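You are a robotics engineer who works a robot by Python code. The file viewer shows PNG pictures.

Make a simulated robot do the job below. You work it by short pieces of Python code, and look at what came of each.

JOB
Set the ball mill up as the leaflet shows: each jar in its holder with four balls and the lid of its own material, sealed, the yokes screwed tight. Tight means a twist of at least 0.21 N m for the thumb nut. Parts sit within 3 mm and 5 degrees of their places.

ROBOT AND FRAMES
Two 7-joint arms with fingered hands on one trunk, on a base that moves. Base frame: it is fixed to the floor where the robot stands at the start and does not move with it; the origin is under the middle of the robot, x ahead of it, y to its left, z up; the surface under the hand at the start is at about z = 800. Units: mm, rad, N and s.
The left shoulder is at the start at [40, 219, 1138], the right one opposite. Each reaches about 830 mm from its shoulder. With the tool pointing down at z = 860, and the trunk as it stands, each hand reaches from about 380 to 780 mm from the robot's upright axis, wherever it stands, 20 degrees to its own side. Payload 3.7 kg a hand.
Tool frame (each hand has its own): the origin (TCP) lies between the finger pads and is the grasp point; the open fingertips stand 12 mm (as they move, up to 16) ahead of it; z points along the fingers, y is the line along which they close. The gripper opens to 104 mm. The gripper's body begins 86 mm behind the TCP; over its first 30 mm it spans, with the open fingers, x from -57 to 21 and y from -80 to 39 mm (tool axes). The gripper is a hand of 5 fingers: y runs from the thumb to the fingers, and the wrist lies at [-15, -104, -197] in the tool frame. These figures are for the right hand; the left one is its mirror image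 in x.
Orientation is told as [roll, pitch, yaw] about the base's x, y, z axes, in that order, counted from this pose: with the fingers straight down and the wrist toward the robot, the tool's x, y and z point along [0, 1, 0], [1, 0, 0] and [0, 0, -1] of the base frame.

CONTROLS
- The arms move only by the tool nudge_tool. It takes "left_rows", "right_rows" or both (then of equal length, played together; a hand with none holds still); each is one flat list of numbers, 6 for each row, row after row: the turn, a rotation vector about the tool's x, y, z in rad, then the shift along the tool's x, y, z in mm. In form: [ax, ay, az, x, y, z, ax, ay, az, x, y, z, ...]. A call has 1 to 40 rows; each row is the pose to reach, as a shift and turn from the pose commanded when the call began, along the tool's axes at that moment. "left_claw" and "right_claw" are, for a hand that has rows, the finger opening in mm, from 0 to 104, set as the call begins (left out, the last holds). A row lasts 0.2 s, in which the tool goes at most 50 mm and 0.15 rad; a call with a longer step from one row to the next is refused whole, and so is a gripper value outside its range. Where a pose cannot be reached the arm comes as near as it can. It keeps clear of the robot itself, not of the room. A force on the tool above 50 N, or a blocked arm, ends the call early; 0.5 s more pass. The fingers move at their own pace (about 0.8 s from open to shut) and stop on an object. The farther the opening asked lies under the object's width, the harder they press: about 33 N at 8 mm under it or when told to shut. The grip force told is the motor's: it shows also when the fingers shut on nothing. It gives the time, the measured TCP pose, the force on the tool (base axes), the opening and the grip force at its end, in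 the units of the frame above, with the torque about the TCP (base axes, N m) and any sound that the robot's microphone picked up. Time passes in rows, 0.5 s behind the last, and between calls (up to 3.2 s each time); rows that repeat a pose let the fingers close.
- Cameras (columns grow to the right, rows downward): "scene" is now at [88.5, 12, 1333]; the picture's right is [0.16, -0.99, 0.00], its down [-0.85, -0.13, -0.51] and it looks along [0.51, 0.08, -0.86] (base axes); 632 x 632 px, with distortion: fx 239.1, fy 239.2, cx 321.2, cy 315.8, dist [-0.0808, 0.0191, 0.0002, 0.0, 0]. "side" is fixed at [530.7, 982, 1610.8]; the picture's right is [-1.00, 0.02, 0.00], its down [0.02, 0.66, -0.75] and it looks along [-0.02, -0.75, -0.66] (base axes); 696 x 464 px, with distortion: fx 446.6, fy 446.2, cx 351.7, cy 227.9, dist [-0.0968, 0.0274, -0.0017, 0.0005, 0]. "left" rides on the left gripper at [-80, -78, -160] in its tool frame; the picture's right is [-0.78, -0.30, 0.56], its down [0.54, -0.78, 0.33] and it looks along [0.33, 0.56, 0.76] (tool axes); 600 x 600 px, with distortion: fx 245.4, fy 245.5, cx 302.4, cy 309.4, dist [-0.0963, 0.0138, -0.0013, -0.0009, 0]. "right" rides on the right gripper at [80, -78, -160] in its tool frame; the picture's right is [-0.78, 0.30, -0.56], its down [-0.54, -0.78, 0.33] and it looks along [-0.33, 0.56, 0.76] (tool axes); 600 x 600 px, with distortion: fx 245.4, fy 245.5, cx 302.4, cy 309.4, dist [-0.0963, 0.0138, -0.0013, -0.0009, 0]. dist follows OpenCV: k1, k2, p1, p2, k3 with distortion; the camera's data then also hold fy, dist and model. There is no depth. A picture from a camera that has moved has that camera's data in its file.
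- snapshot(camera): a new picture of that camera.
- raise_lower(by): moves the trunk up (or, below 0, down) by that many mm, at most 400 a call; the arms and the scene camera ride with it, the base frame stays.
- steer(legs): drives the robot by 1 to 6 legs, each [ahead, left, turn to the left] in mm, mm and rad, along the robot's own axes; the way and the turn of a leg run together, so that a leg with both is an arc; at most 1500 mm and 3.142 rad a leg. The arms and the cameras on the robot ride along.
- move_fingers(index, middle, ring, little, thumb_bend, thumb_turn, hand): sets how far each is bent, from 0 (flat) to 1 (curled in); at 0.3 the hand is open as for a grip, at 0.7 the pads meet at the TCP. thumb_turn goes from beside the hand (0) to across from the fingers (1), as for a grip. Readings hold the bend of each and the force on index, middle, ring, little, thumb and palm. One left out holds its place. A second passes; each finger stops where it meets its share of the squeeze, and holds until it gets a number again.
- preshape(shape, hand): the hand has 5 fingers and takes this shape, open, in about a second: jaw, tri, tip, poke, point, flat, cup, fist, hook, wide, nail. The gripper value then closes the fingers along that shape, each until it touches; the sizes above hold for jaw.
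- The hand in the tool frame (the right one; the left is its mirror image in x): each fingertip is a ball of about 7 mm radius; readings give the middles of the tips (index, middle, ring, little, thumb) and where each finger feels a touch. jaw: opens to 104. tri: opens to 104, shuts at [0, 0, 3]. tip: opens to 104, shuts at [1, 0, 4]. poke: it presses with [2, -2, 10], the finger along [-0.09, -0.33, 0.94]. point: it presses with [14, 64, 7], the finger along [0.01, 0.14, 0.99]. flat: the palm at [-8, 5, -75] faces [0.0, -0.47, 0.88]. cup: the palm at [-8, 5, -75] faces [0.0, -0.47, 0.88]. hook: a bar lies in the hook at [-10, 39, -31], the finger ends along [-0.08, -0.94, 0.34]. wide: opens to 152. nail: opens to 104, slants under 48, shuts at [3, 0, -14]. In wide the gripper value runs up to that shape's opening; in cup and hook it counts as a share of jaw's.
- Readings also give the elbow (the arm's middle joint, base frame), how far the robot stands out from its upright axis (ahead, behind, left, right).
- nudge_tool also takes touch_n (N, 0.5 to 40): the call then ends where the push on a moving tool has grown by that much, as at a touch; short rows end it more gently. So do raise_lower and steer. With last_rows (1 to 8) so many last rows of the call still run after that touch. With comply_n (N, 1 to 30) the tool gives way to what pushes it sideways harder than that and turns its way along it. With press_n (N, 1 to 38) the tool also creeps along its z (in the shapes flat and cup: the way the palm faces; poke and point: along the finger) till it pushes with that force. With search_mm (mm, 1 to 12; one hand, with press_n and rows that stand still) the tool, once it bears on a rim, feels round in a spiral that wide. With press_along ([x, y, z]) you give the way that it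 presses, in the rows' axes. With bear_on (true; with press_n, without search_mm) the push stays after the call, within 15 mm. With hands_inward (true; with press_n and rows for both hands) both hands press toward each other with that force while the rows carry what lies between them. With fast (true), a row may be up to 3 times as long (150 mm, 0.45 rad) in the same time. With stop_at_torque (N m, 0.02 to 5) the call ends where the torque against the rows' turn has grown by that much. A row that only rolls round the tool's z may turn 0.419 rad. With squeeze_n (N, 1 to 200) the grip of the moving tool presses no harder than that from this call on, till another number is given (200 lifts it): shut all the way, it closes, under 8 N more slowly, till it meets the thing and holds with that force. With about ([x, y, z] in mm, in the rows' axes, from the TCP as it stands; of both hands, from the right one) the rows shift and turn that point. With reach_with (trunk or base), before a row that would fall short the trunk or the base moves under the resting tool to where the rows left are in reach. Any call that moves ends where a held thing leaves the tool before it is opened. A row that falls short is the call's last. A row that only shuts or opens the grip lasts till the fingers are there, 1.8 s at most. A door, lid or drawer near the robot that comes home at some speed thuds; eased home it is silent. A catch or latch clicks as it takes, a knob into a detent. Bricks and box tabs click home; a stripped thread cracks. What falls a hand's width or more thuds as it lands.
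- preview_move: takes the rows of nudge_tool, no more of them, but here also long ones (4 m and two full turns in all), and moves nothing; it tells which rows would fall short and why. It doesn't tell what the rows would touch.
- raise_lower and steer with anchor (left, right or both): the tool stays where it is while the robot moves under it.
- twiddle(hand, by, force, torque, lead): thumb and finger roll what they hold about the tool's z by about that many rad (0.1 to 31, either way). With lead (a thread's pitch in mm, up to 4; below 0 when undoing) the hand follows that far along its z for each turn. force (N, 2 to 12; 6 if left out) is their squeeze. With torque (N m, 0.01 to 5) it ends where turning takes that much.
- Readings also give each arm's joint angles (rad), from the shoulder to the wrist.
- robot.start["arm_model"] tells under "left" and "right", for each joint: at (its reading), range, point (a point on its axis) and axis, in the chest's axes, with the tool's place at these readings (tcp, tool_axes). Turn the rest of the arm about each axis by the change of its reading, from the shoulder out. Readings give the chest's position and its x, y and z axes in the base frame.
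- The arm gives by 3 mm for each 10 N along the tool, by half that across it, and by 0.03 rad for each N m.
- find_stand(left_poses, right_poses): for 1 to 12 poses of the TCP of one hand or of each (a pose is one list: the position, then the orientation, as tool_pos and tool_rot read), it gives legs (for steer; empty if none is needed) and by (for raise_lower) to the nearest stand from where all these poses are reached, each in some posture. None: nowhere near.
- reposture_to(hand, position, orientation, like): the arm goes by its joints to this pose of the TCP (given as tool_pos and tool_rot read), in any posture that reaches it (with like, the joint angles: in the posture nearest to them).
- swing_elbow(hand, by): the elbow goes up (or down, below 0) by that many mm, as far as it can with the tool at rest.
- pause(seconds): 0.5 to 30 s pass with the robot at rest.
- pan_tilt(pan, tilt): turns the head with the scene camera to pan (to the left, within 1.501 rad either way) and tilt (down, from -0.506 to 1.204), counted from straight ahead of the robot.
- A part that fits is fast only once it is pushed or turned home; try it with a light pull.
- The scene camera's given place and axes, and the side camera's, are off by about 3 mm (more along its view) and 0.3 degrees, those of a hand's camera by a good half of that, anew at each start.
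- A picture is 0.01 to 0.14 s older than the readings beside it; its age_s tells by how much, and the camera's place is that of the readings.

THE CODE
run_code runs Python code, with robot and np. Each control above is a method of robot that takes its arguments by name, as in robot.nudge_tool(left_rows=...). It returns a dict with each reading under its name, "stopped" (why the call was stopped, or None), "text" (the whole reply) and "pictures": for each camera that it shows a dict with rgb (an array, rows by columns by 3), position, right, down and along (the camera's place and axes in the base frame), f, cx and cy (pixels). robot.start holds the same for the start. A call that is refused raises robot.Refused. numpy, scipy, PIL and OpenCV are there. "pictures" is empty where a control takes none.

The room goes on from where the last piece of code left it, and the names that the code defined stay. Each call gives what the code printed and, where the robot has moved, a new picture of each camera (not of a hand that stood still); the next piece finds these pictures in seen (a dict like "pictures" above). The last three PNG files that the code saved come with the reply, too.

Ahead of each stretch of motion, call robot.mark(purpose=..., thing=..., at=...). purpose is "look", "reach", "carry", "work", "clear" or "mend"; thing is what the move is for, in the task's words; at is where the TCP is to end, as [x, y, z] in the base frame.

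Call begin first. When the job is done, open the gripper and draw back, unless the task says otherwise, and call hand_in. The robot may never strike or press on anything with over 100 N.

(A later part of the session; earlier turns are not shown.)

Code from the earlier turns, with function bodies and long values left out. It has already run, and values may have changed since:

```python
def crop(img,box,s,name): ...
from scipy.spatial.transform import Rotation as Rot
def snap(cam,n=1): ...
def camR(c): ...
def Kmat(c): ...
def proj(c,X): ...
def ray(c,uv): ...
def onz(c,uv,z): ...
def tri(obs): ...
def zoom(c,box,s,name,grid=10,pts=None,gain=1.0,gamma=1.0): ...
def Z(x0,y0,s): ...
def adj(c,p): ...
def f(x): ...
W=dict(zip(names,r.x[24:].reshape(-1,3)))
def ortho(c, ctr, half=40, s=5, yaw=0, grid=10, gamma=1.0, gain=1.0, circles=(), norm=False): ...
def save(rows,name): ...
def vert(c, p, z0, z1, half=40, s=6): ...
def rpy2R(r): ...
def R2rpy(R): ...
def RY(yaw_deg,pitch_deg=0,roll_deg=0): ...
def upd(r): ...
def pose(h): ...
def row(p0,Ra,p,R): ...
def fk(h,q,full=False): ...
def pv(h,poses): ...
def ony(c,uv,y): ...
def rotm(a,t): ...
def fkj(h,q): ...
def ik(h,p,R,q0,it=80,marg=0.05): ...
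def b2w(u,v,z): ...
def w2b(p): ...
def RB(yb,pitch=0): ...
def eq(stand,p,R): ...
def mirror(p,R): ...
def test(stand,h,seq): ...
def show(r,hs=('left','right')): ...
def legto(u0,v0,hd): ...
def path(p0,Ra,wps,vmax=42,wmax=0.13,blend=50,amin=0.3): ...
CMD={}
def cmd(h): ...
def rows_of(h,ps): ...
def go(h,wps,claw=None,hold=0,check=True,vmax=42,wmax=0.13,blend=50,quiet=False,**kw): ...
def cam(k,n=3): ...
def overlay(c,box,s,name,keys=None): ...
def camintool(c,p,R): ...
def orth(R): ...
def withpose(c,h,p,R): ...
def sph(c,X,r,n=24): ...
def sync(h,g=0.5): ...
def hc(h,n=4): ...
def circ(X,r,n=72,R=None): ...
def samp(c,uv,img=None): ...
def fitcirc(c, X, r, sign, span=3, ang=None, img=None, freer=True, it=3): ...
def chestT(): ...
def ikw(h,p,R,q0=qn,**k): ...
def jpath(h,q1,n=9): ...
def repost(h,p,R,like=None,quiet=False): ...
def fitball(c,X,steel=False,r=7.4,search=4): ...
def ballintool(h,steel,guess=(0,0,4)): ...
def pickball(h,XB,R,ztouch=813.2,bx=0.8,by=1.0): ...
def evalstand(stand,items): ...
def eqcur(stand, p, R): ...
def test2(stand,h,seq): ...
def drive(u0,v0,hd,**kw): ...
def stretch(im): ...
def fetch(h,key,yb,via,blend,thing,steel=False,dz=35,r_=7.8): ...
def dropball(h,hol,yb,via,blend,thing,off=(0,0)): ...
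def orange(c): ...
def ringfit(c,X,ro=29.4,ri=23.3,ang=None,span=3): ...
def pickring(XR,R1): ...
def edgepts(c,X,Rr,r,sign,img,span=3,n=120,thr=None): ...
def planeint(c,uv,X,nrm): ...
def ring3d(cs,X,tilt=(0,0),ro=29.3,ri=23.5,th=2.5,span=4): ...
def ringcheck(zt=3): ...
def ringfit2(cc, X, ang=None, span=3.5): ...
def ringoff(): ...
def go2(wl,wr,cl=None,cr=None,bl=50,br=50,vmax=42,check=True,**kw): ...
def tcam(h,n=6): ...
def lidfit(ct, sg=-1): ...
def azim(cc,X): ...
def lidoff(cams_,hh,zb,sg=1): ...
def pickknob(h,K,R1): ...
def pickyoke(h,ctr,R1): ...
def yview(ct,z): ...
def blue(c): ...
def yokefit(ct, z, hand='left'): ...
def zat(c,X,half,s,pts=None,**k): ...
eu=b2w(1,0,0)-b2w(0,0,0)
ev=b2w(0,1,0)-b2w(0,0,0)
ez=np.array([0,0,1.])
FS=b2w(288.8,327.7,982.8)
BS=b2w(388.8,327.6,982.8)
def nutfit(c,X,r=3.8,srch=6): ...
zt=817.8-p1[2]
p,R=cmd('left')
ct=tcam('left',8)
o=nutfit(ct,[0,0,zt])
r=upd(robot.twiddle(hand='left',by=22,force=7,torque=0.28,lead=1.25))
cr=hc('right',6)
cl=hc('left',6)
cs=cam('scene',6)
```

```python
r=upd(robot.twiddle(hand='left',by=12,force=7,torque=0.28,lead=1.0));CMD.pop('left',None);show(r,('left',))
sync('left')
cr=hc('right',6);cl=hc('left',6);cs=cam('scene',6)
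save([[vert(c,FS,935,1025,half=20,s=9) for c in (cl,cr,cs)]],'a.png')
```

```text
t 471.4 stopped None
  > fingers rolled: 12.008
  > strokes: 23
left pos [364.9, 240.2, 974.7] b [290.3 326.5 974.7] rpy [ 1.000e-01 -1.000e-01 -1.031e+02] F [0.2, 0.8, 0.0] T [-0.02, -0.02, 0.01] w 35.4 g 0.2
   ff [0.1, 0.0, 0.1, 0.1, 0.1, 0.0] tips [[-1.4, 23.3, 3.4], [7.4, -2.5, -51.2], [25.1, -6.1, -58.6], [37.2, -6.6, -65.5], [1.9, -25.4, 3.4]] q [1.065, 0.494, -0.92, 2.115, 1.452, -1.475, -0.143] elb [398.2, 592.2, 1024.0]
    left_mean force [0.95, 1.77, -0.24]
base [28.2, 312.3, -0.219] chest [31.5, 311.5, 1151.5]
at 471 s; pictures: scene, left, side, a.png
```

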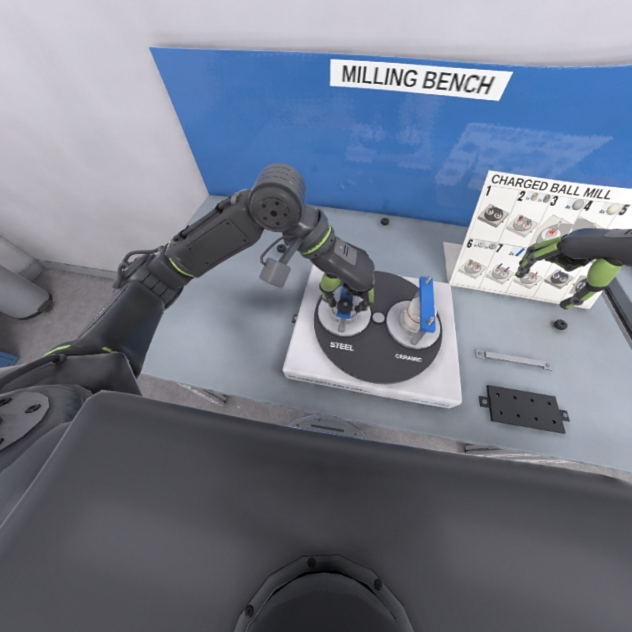

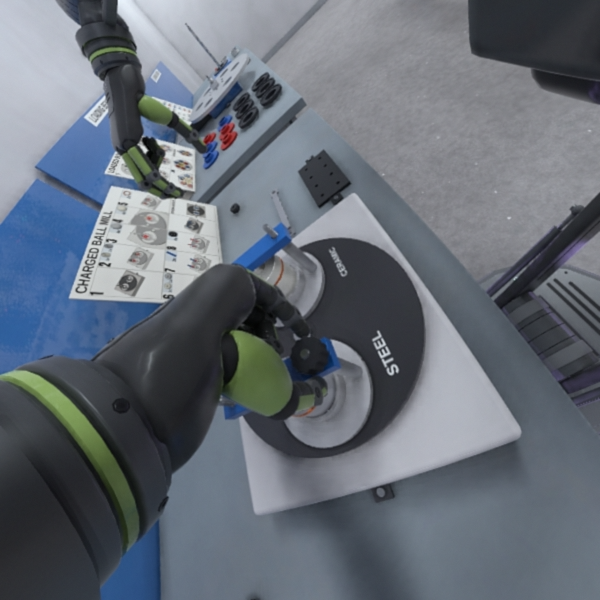

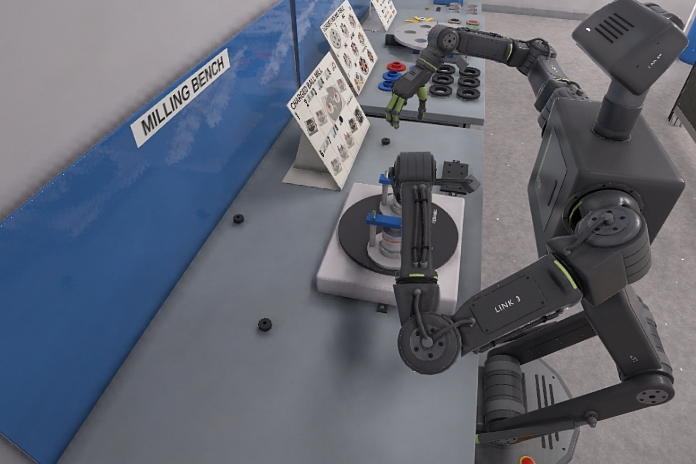

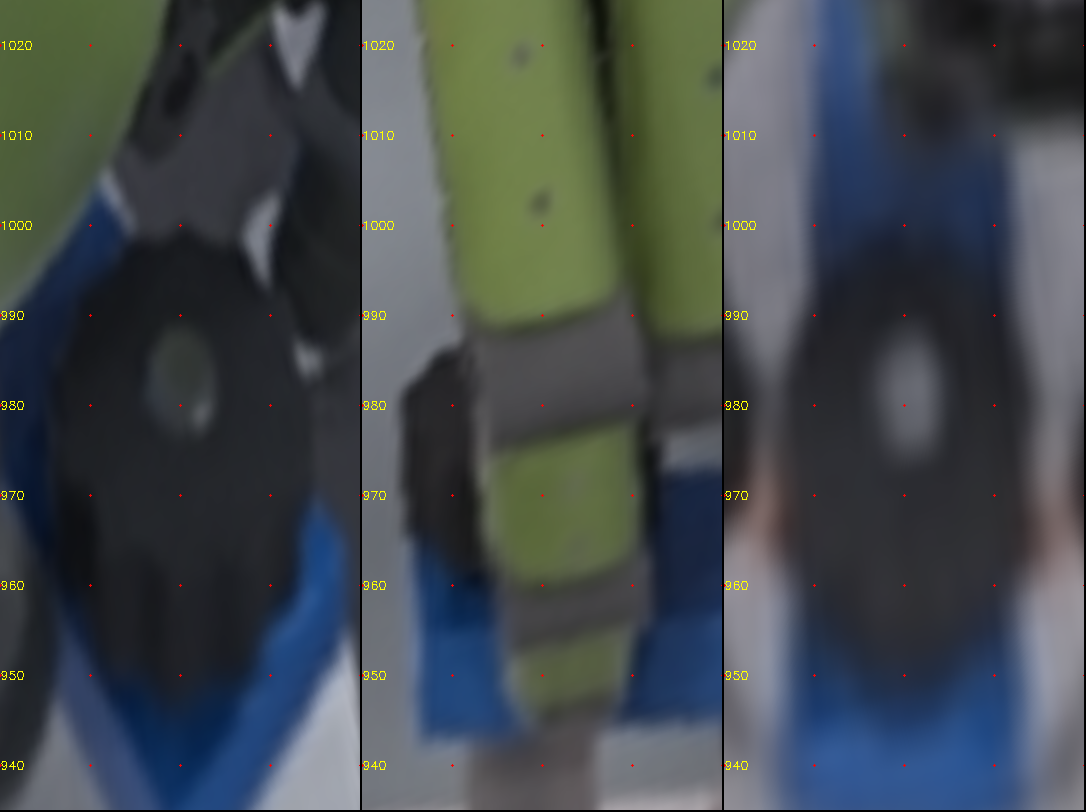

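```python
p,R=cmd('left')
ct0=tcam('left',8)
r=go('left',[(p+1.2*ez,R)],claw=10,hold=4,squeeze_n=24)
ct1=tcam('left',8)
save([ortho(c,[0,0,5],30,10,yaw=np.pi/2,gamma=0.5) for c in (ct0,ct1)],'a.png')
```

```text
t 472.9 stopped None
  > left joints allow a turn about the tool's z of: [3.142, -3.142]
left pos [366.7, 239.2, 975.1] b [292.3 326.  975.1] rpy [ 2.000e-01 -1.000e-01 -1.031e+02] F [5.3, 1.8, -0.1] T [0.0, -0.01, -0.01] w 22.3 g 24.7
   ff [18.0, 0.1, 0.0, 0.1, 21.2, 0.0] tips [[0.8, 16.1, 3.1], [9.3, -3.7, -55.8], [25.1, -7.4, -63.5], [35.4, -6.7, -67.1], [1.8, -19.3, 3.0]] q [1.066, 0.492, -0.918, 2.112, 1.45, -1.477, -0.143] elb [397.6, 595.3, 1023.7]
    left_mean force [2.63, 1.04, -0.43]
    left_touch [[-1.4, 13.1, 3.5], None, None, None, [-0.2, -14.8, 2.8]]
base [28.2, 312.3, -0.219] chest [32.5, 309.6, 1152.3]
at 473 s; pictures: scene, left, side, a.png
```

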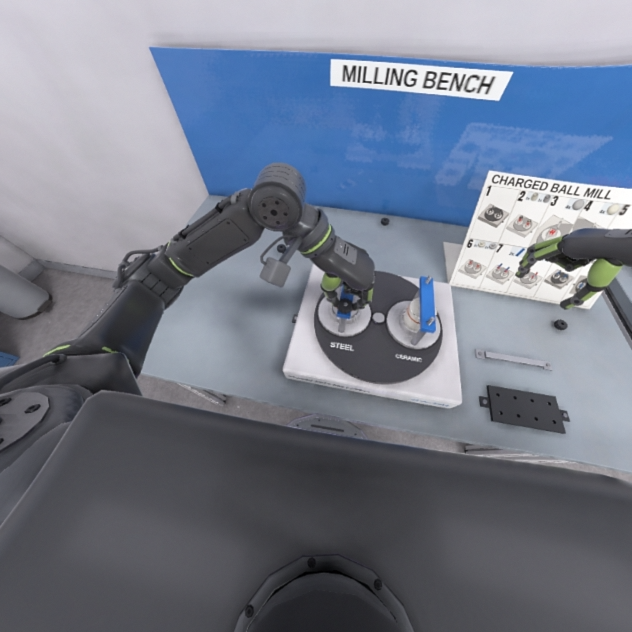

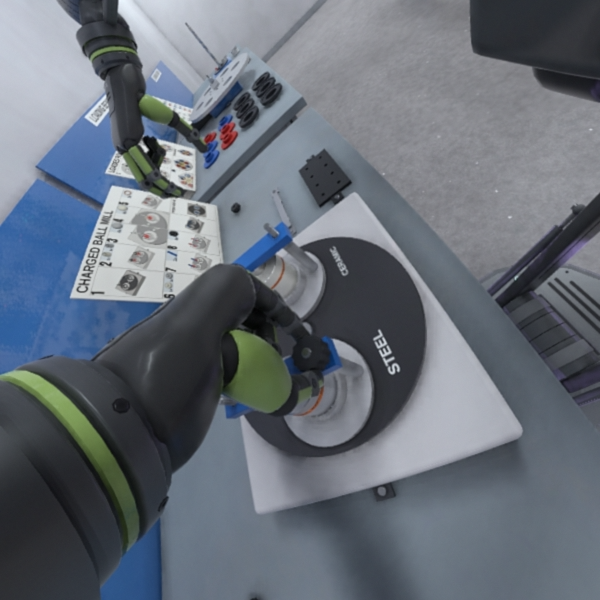

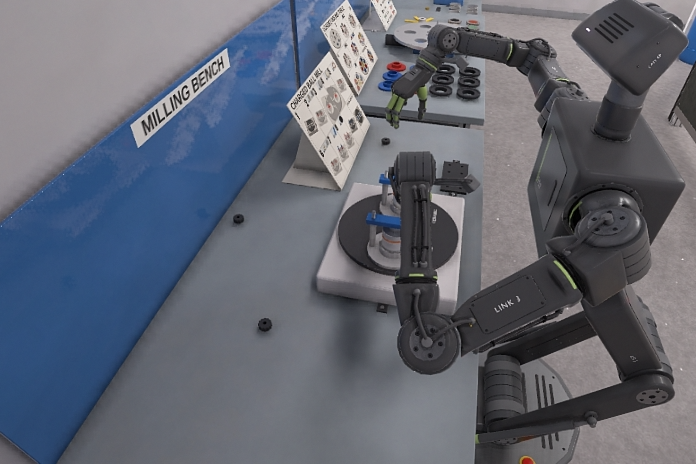

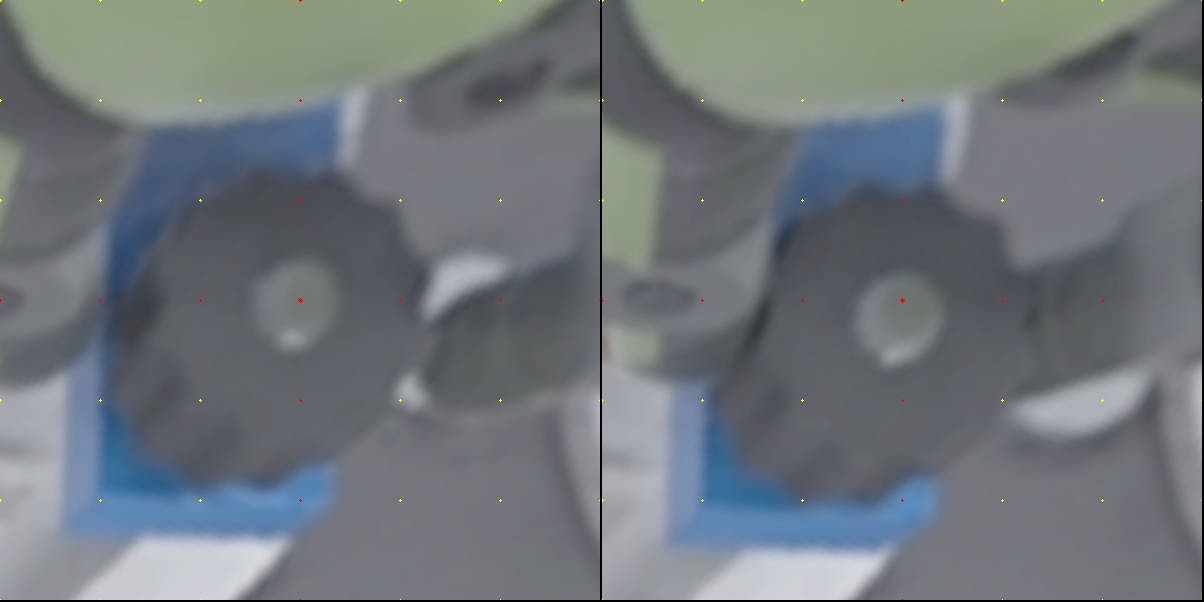

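```python
def tighten(h,shift,about,n=20,step=0.035,tq=0.28):
    rows=[]
    for i in range(n+2):
        a=max(0,i-1)*step
        Rz=Rot.from_rotvec([0,0,a]).as_matrix();ab=np.array(about,float)
        t=np.array(shift,float)+ab-Rz@ab
        rows+=[0,0,a,*t]
    r=upd(robot.nudge_tool(**{h+'_rows':[float(v) for v in rows]},stop_at_torque=tq));CMD.pop(h,None);show(r,(h,));return r
r=tighten('left',[-2.2,0,0],[0,-0.8,0])
sync('left')
ct2=tcam('left',8)
save([ortho(c,[0,0,5],30,10,yaw=np.pi/2,gamma=0.5) for c in (ct1,ct2)],'a.png')
```

```text
t 477.1 stopped stopped in row 13 (left hand): the torque grew by the amount asked; the commanded pose is now the measured one
  > left joints allow a turn about the tool's z of: [2.793, -3.491]
  > stopped in row 13 (left hand): the torque grew by the amount asked; the commanded pose is now the measured one
left pos [370.5, 238.2, 974.6] b [296.2 326.  974.6] rpy [   0.5   -0.2 -120.6] F [9.2, -3.6, -0.2] T [-0.04, -0.04, 0.29] w 22.4 g 23.9
   ff [23.0, 0.1, 0.1, 0.0, 19.8, 0.1] tips [[-1.4, 17.6, 2.8], [9.6, -2.3, -59.0], [24.5, -3.7, -65.7], [37.5, -5.7, -70.3], [0.4, -17.3, 3.0]] q [1.089, 0.442, -0.918, 1.976, 1.618, -1.541, -0.489] elb [403.0, 575.7, 1024.2]
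    left_touch [[-3.9, 14.4, 2.3], None, None, None, [-0.7, -13.2, 3.2]]
base [28.1, 312.3, -0.219] chest [34.0, 309.2, 1152.3]
at 477 s; pictures: scene, left, side, a.png
```

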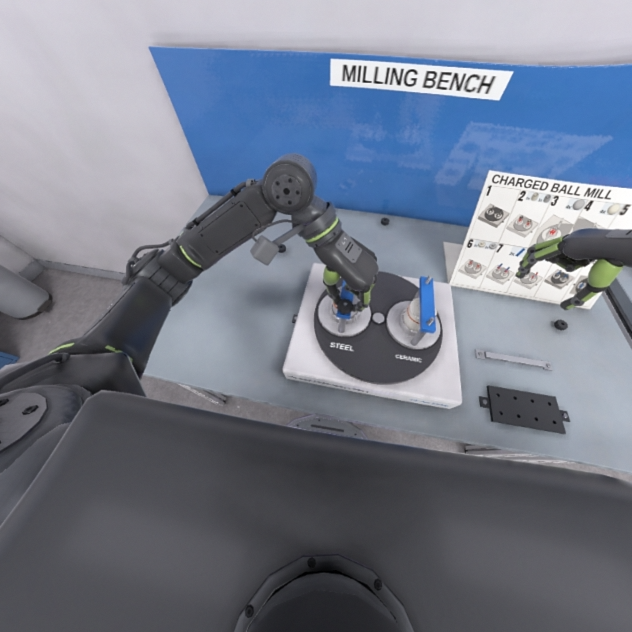

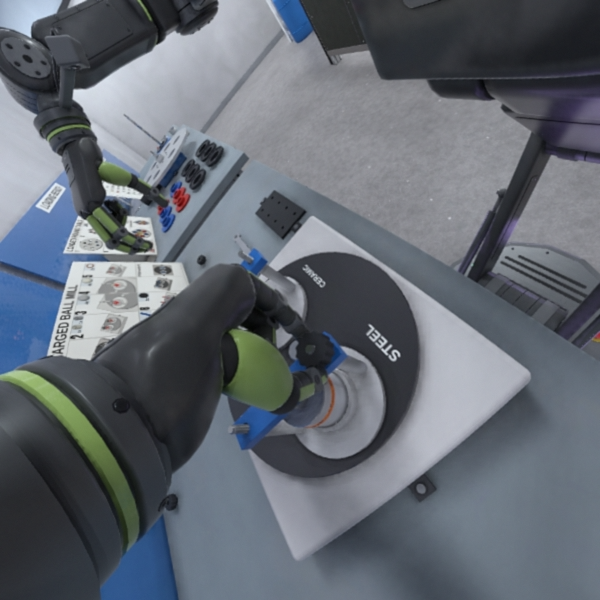

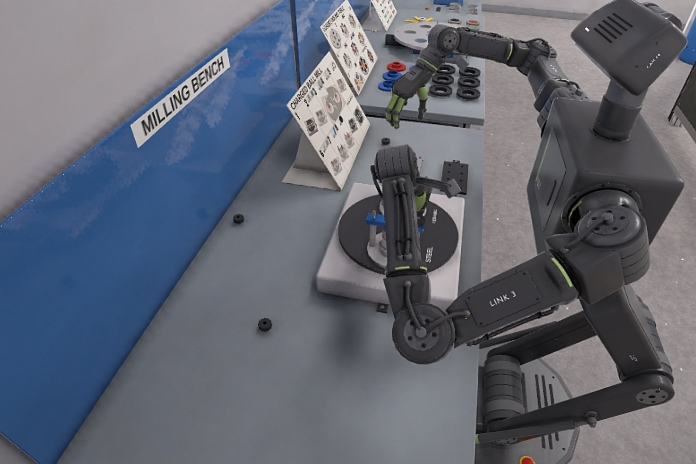

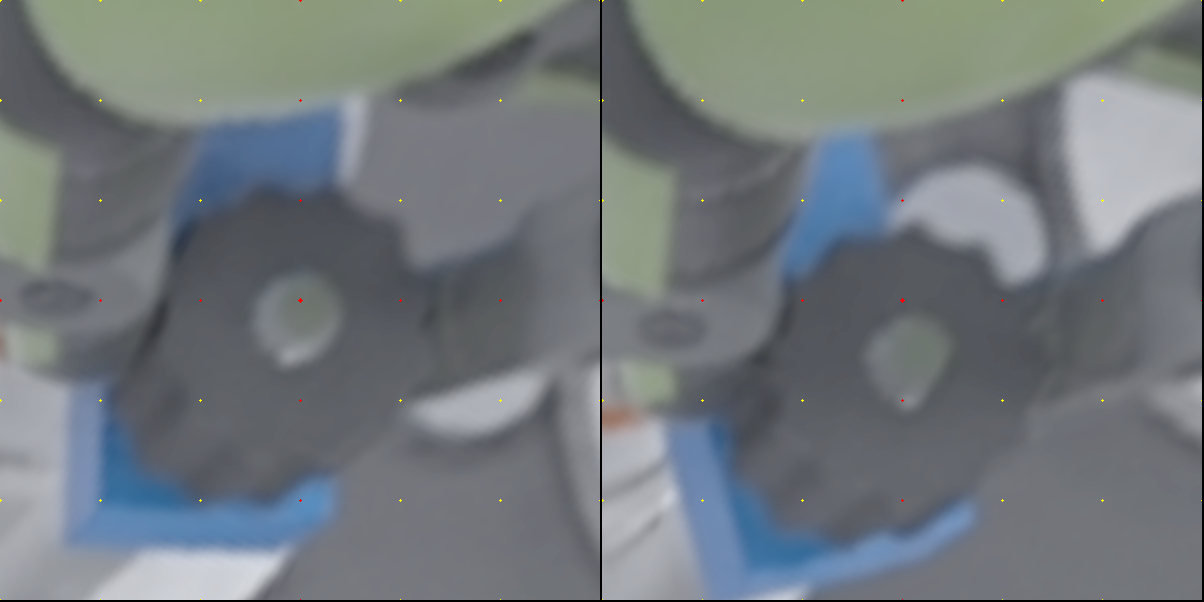

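```python
robot.mark(purpose="clear",thing="tightened thumb nut",at=[float(v) for v in b2w(296,330,1025)])
p,R=cmd('left')
r=go('left',[(p,R)],claw=42,hold=1,quiet=True);print(r['stopped'],r['left_tool_pos'],r['left_wrist_force'])
CMD.pop('left',None);sync('left');p,R=cmd('left')
n=W['nutB'];R1=RB(-62)
robot.mark(purpose="reach",thing="second thumb nut",at=[float(v) for v in np.r_[n[:2],814]])
r=go('left',[(p+55*ez,R),(b2w(420,440,1020),RB(-80)),(np.r_[n[:2],890],R1),(np.r_[n[:2],836],R1)],blend=35,hold=2)
sync('left')
cl=hc('left',8);cr=hc('right',8)
o=nutfit(cl,n);print(o)
save([ortho(cl,n,30,10,yaw=np.radians(-15),gamma=0.6),vert(cr,FS,940,1000,half=30,s=10)],'a.png')
```

```text
None [370.5, 237.6, 974.6] [-0.1, 0.4, 0.0]
t 483.6 stopped None
  > left joints allow a turn about the tool's z of: [0.175, -2.618]
left pos [703.4, 385.4, 836.0] b [579.7 554.3 836. ] rpy [ -0.2   0.  -78.8] F [-0.1, -0.3, 0.6] T [0.0, 0.02, 0.0] w 43.4 g 0.0
   ff [0.0, 0.1, 0.0, 0.0, 0.0, 0.1] tips [[-0.1, 29.2, 3.6], [8.9, -3.9, -47.3], [24.6, -7.4, -55.3], [36.3, -8.6, -61.9], [0.6, -29.2, 3.0]] q [1.143, 0.403, -0.782, 0.651, 1.443, -1.295, -1.152] elb [411.4, 569.4, 1042.5]
    left_mean force [0.2, -0.29, -0.23]
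base [28.2, 312.3, -0.219] chest [33.5, 311.2, 1152.1]
sync [ 0.3 -7.2 -0.1] [-0.1   0.18 -1.83]
(array([703.06467698, 396.34939684, 817.70749535]), 3.9, 0.1)
at 484 s; pictures: scene, left, side, a.png
```

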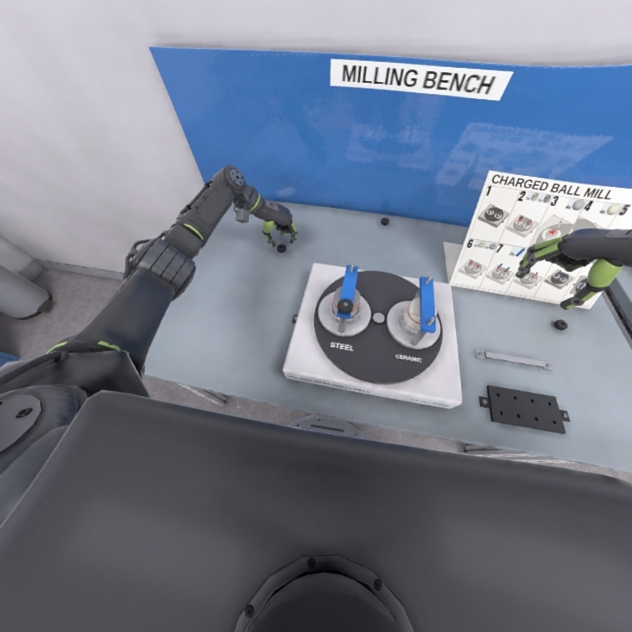

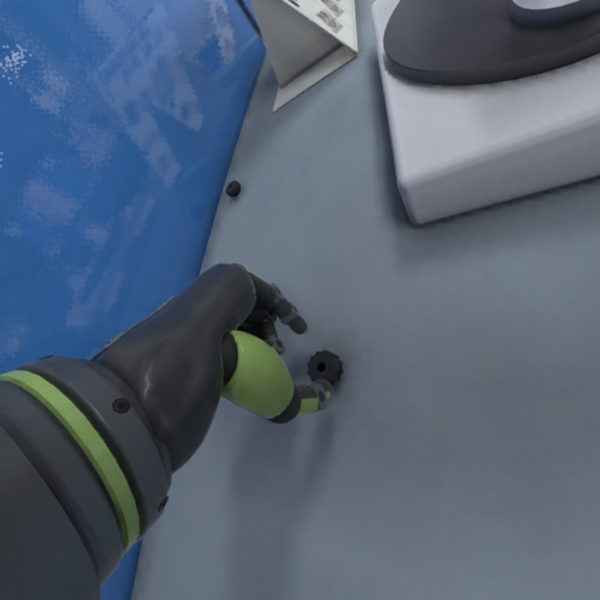

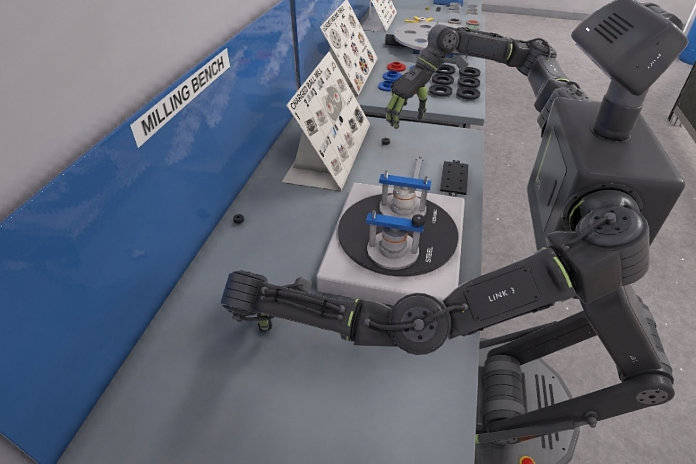

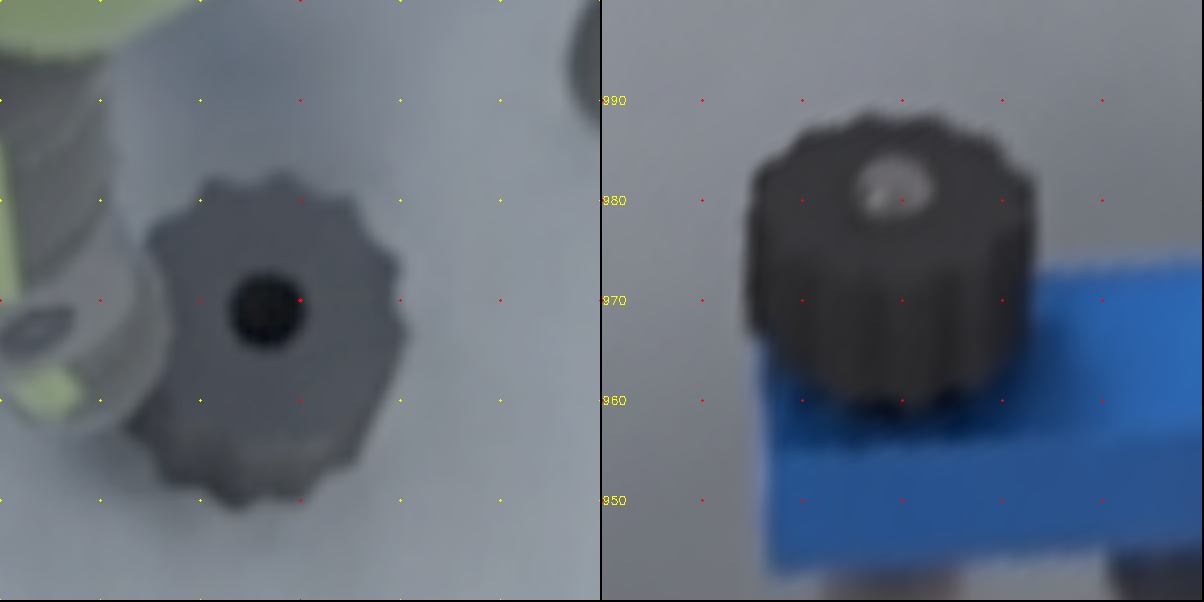

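```python
CMD.pop('left',None);sync('left')
cl=hc('left',8);o=nutfit(cl,n);print(o)
R1=cmd('left')[1];R1=RB(np.degrees(R2rpy(R1)[2])+15)
ctr=o[0]-R1@np.array([0,-0.8,0])
r=go('left',[(np.r_[ctr[:2],831],R1),(np.r_[ctr[:2],815.0],R1)],vmax=7,claw=38,hold=1,blend=3)
sync('left')
ct=tcam('left',8);p,R=cmd('left');zt=817.8-p[2]
o=nutfit(ct,[0,0,zt]);print('tool y,x',o)
save([ortho(ct,[0,0,zt],35,10,yaw=np.pi/2,gamma=0.6)],'a.png')
```

```text
(array([703.28277279, 392.76258778, 817.70749535]), 3.91, 0.09)
t 485.0 stopped None
  > left joints allow a turn about the tool's z of: [0.0, -2.618]
left pos [702.7, 392.1, 813.5] b [577.3 560.6 813.5] rpy [ -0.2   0.  -78.8] F [0.2, -0.3, 0.7] T [0.0, -0.02, -0.03] w 38.5 g 0.1
   ff [0.1, 0.0, 0.0, 0.1, 0.0, 0.1] tips [[0.2, 25.9, 3.5], [8.9, -3.9, -47.3], [24.6, -7.4, -55.3], [36.6, -7.3, -61.5], [0.9, -26.8, 2.8]] q [1.129, 0.382, -0.771, 0.576, 1.445, -1.271, -1.222] elb [409.9, 559.3, 1038.0]
base [28.2, 312.3, -0.219] chest [33.5, 311.2, 1152.1]
sync [ 0.2 -0.2 -1. ] [-0.08  0.22 -0.01]
tool y,x (array([-1.11331403, -0.9008022 ,  3.31531855]), 3.89, 0.01)
at 485 s; pictures: scene, left, side, a.png
```

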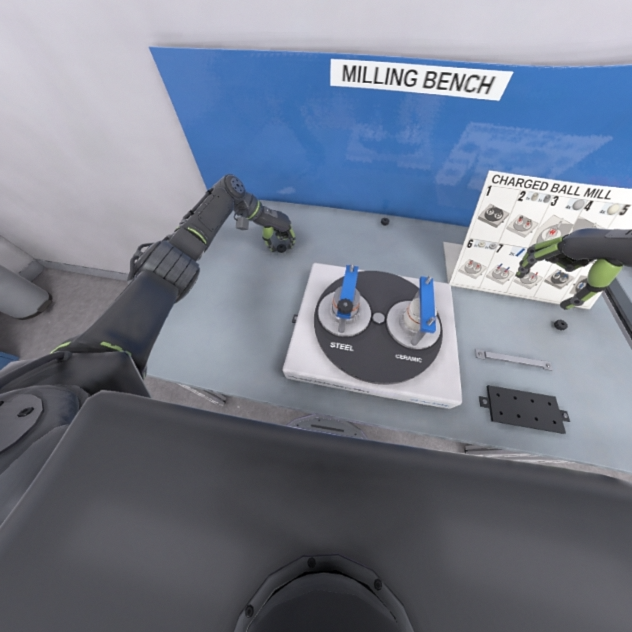

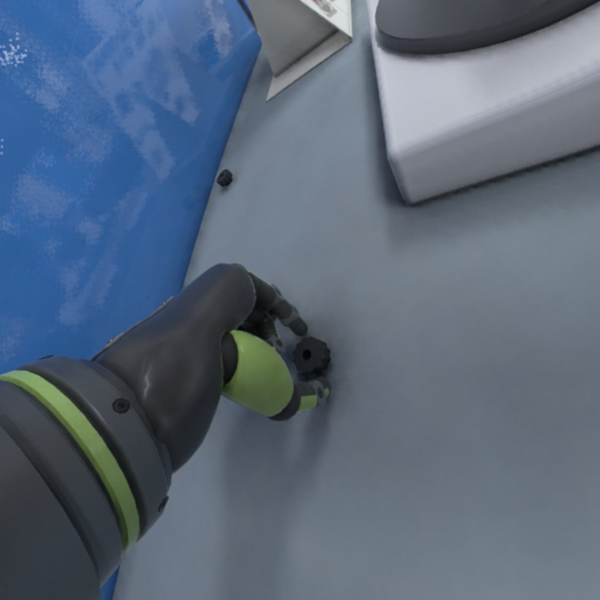

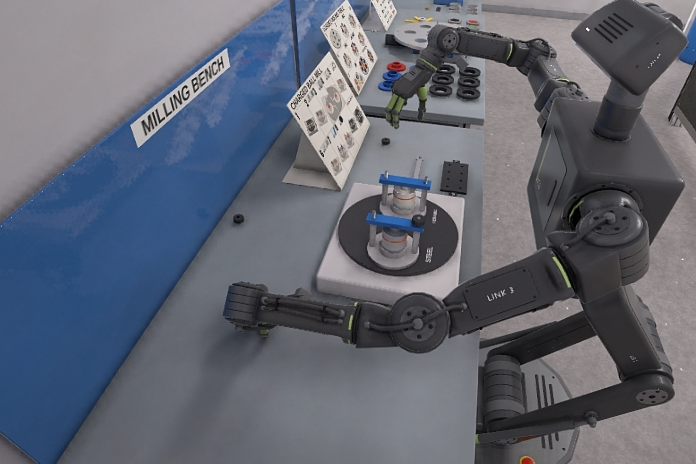

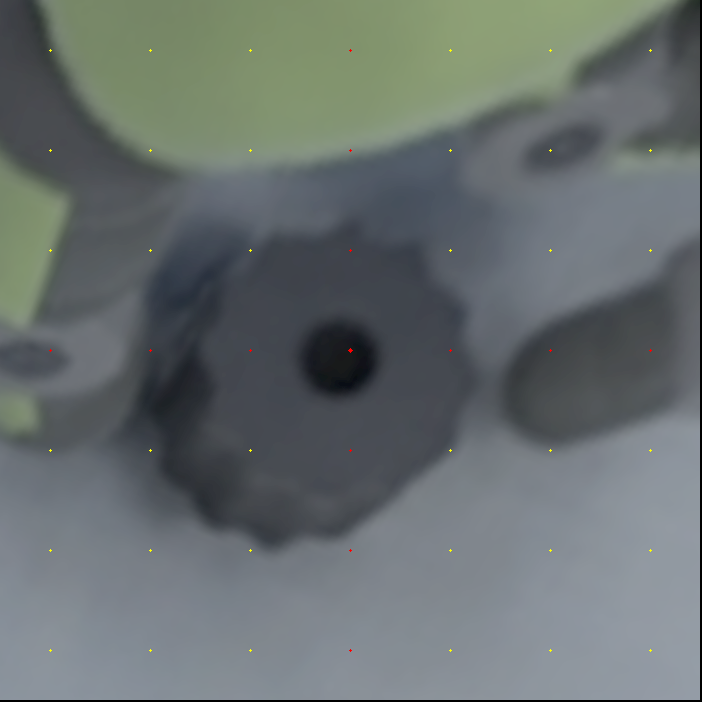

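```python
p,R=cmd('left')
p1=p+R@np.array([-1.1,-0.4,0])
r=go('left',[(p1,R)],claw=16,hold=4,squeeze_n=9,quiet=True);print(r['left_finger forces'],r['left_touch'],r['left_width'])
assert min(r['left_finger forces'][0],r['left_finger forces'][4])>4
ct=tcam('left',8);zt=817.8-p1[2]
o=nutfit(ct,[0,0,zt]);print('tool y,x',o)
robot.mark(purpose="carry",thing="thumb nut to the steel jar's back stud",at=[float(v) for v in BS+14*ez])
R1=RB(-82);off=np.array([o[0][1],o[0][0],0])
pH=BS+19*ez-R1@off
r=go('left',[(p1+14*ez-2*eu,R)],vmax=8,quiet=True);print(r['stopped'],r['left_touch'])
r=go('left',[(p1+80*ez-20*eu,R),(b2w(440,410,1030),RB(-76)),(pH+22*ez,R1),(pH,R1)],vmax=38,hold=2,blend=30)
sync('left')
cl=hc('left',6);cr=hc('right',6);cs=cam('scene',6);cd=cam('side',6)
ct=tcam('left',8);o=nutfit(ct,[0,0,zt]);print('tool y,x',o)
save([[vert(c,BS,935,1025,half=20,s=9) for c in (cl,cr,cs,cd)]],'a.png')
for c in (cl,cr,cs,cd): print(w2b(c['position']).round(0))
```

```text
[7.7, 0.0, 0.0, 0.0, 7.8, 0.0] [[-0.1, 15.5, 4.0], None, None, None, [-1.5, -14.2, 2.6]] 24.3
tool y,x (array([ 0.88819464, -0.85788783,  3.31327381]), 3.86, 0.01)
None [[-0.1, 14.7, 3.8], None, None, None, [-1.3, -13.7, 2.7]]
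t 491.0 stopped None
  > left joints allow a turn about the tool's z of: [2.618, -3.491]
left pos [460.7, 214.5, 1000.2] b [ 389.5  326.4 1000.2] rpy [  0.3   0.3 -96.9] F [-0.4, 0.6, 0.0] T [0.0, 0.01, 0.04] w 24.2 g 9.3
   ff [7.8, 0.0, 0.0, 0.0, 7.8, 0.0] tips [[0.7, 18.7, 4.1], [8.6, -1.9, -59.3], [25.1, -3.7, -66.6], [37.3, -4.7, -71.1], [0.6, -18.4, 2.6]] q [1.189, 0.398, -0.897, 1.754, 1.457, -1.501, -0.276] elb [415.9, 561.5, 1050.8]
    left_mean force [-0.08, -0.15, -0.52]
    left_touch [[0.0, 15.2, 4.1], None, None, None, [-1.3, -12.5, 3.0]]
base [28.2, 312.3, -0.219] chest [31.7, 309.1, 1152.5]
sync [-1.1 -2.3 -1.1] [ 0.28 -0.34  0.1 ]
tool y,x (array([ 1.06259878, -0.63563148,  3.31327381]), 3.92, 0.09)
[ 299.  393. 1161.]
[ 254.  -18. 1189.]
[  37.  322. 1348.]
[ 259. 1085. 1609.]
at 491 s; pictures: scene, left, side, a.png
```

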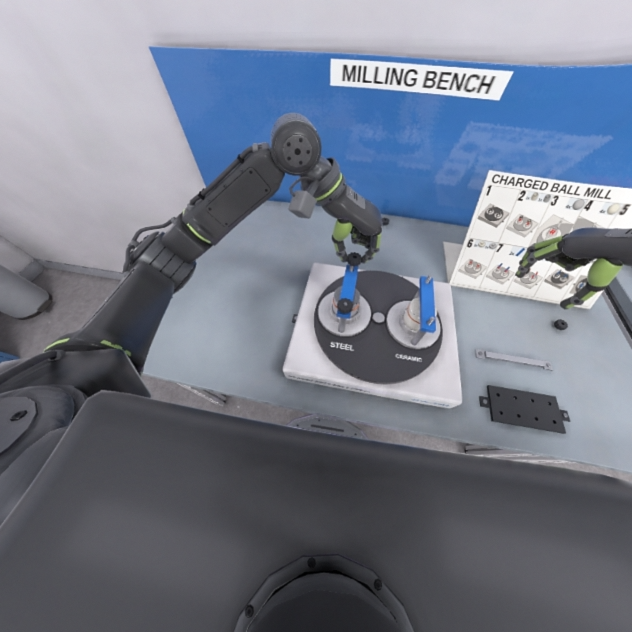

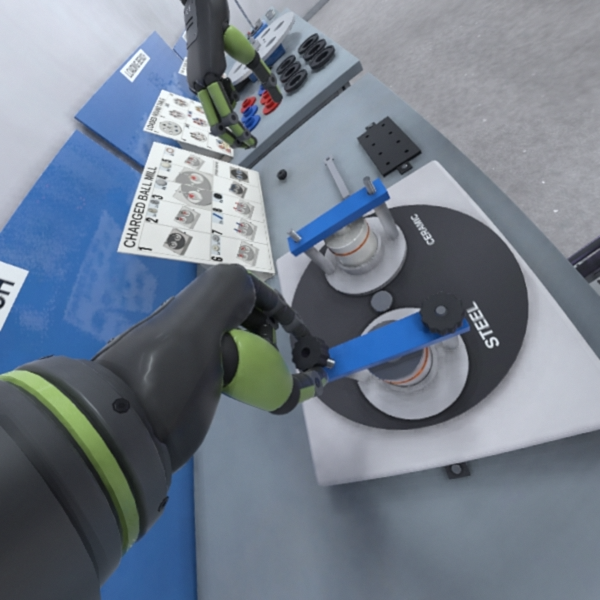

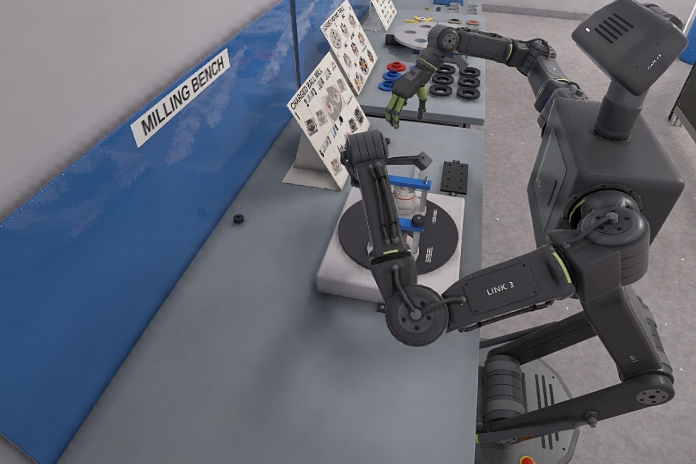

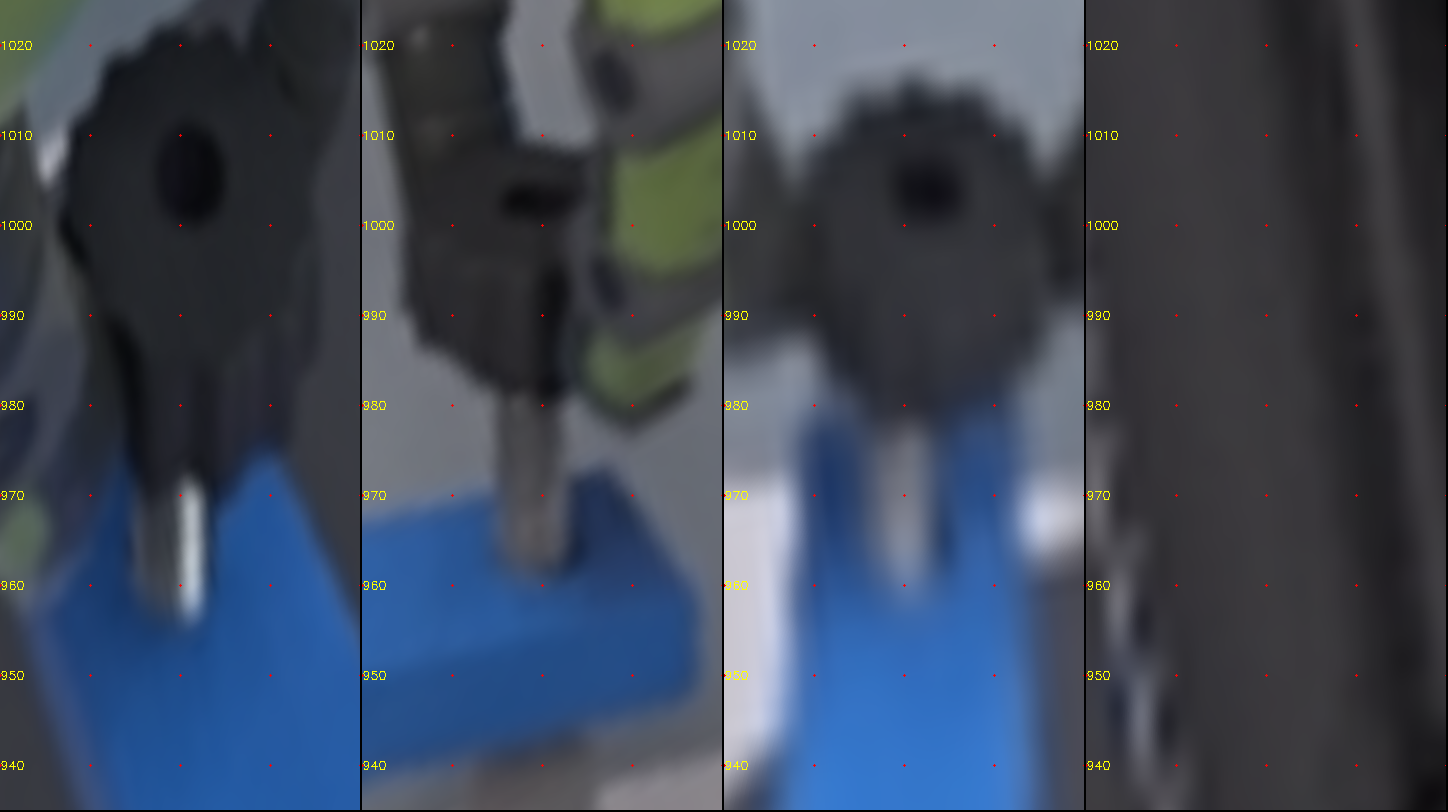

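```python
p,R=cmd('left')
p1=p+0.1*eu+2.5*ev
r=go('left',[(p1-1.0*ez,R),(p1-26*ez,R)],vmax=1.8,blend=0.3,touch_n=3.5)
sync('left')
cl=hc('left',6);cr=hc('right',6);cs=cam('scene',6)
ct=tcam('left',8);o=nutfit(ct,[0,0,zt]);print('tool y,x',o)
save([[vert(c,BS,935,1025,half=20,s=9) for c in (cl,cr,cs)]],'a.png')
```

```text
t 494.5 stopped stopped in row 15 (left hand): the force on the tool changed by as much as was asked; the commanded pose now lies on the row's line, as far along as the tool got
  > left joints allow a turn about the tool's z of: [2.618, -3.491]
  > stopped in row 15 (left hand): the force on the tool changed by as much as was asked; the commanded pose now lies on the row's line, as far along as the tool got
left pos [460.3, 216.8, 981.8] b [388.5 328.5 981.8] rpy [  0.3   0.2 -96.9] F [-0.5, 0.6, 1.6] T [-0.05, 0.03, 0.01] w 23.7 g 9.3
   ff [7.9, 0.0, 0.0, 0.0, 8.3, 0.1] tips [[0.7, 18.7, 4.1], [8.6, -1.9, -59.3], [25.1, -3.7, -66.6], [37.3, -4.7, -71.1], [0.6, -18.4, 2.6]] q [1.15, 0.414, -0.908, 1.763, 1.436, -1.475, -0.298] elb [411.2, 567.9, 1040.6]
    left_touch [[-0.5, 14.4, 3.5], None, None, None, [-1.4, -14.1, 3.1]]
base [28.2, 312.3, -0.219] chest [31.6, 309.2, 1152.5]
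tool y,x (array([ 0.70890223, -0.56325128,  3.31327381]), 3.97, 0.18)
at 495 s; pictures: scene, left, side, a.png
```

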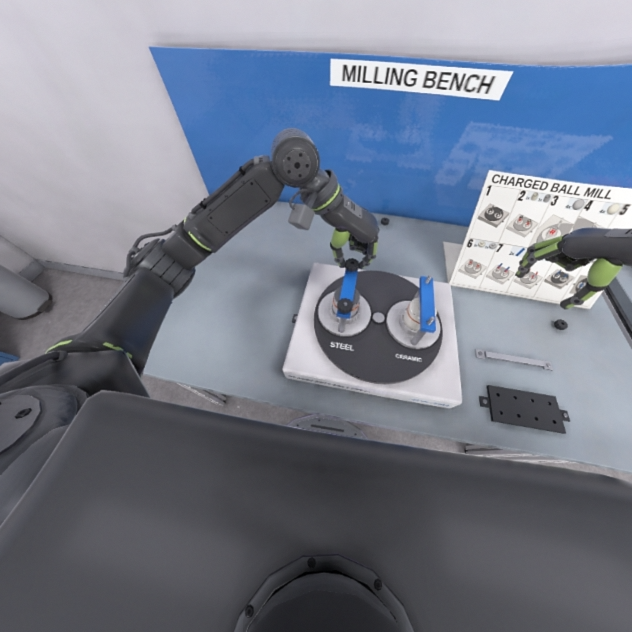

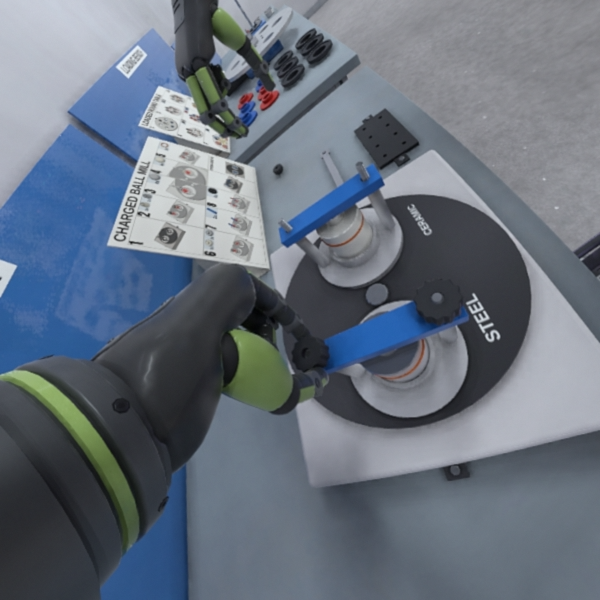

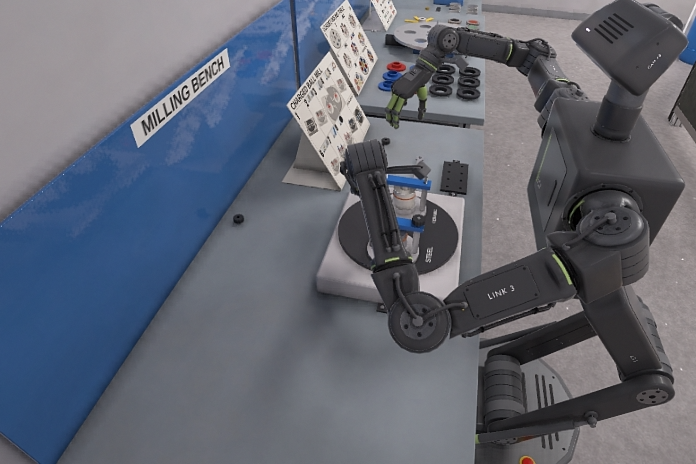

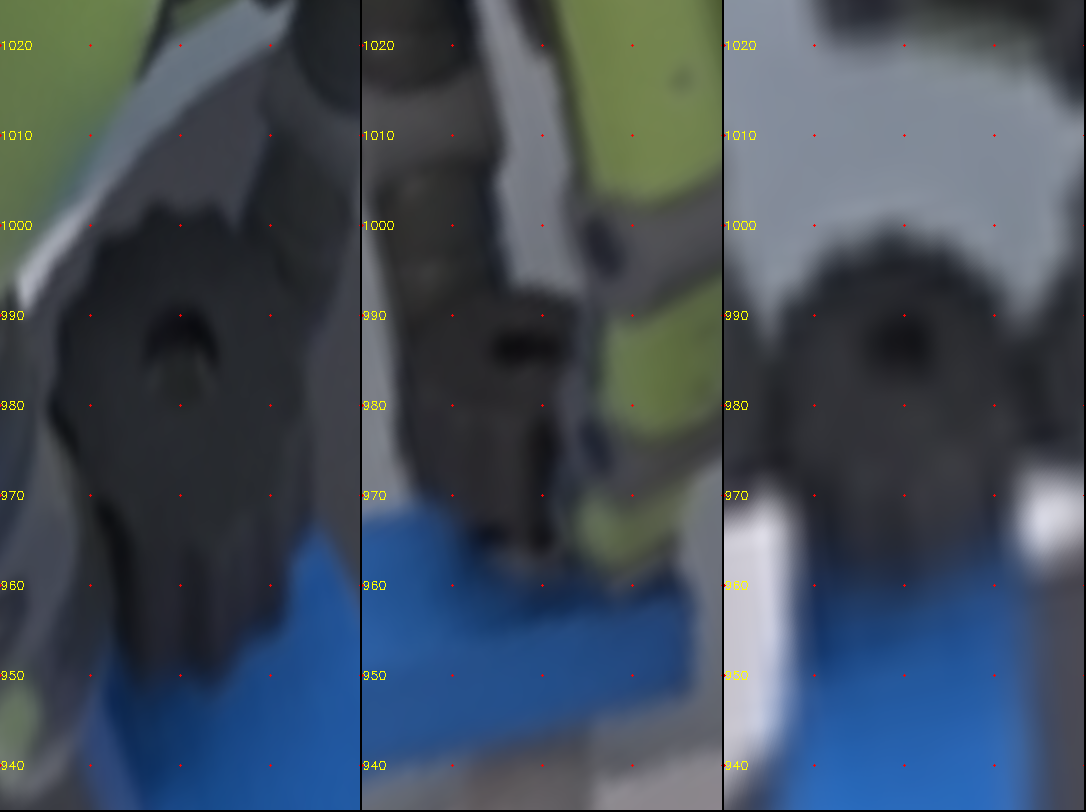

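```python
robot.mark(purpose="work",thing="thumb nut on the steel jar's back stud",at=[float(v) for v in BS-6*ez])
r=upd(robot.twiddle(hand='left',by=18.8,force=8,torque=0.26,lead=1.25));CMD.pop('left',None);show(r,('left',))
sync('left')
cr=hc('right',6);cl=hc('left',6);cs=cam('scene',6)
save([[vert(c,BS,935,1025,half=20,s=9) for c in (cl,cr,cs)]],'a.png')
```

```text
t 551.9 stopped None
  > fingers rolled: 18.815
  > strokes: 29
left pos [461.1, 217.4, 978.1] b [389.1 329.3 978.1] rpy [  0.3   0.3 -96.9] F [-1.5, -0.4, -0.3] T [0.0, 0.0, 0.0] w 32.7 g 0.2
   ff [0.0, 0.0, 0.0, 0.1, 0.1, 0.0] tips [[-0.4, 23.0, 3.8], [8.4, -3.5, -51.6], [24.4, -5.2, -59.9], [36.3, -5.9, -65.4], [-1.3, -24.2, 3.5]] q [1.141, 0.415, -0.911, 1.763, 1.429, -1.47, -0.305] elb [410.3, 569.9, 1038.9]
base [28.2, 312.3, -0.219] chest [31.6, 309.0, 1152.5]
at 552 s; pictures: scene, left, side, a.png
```

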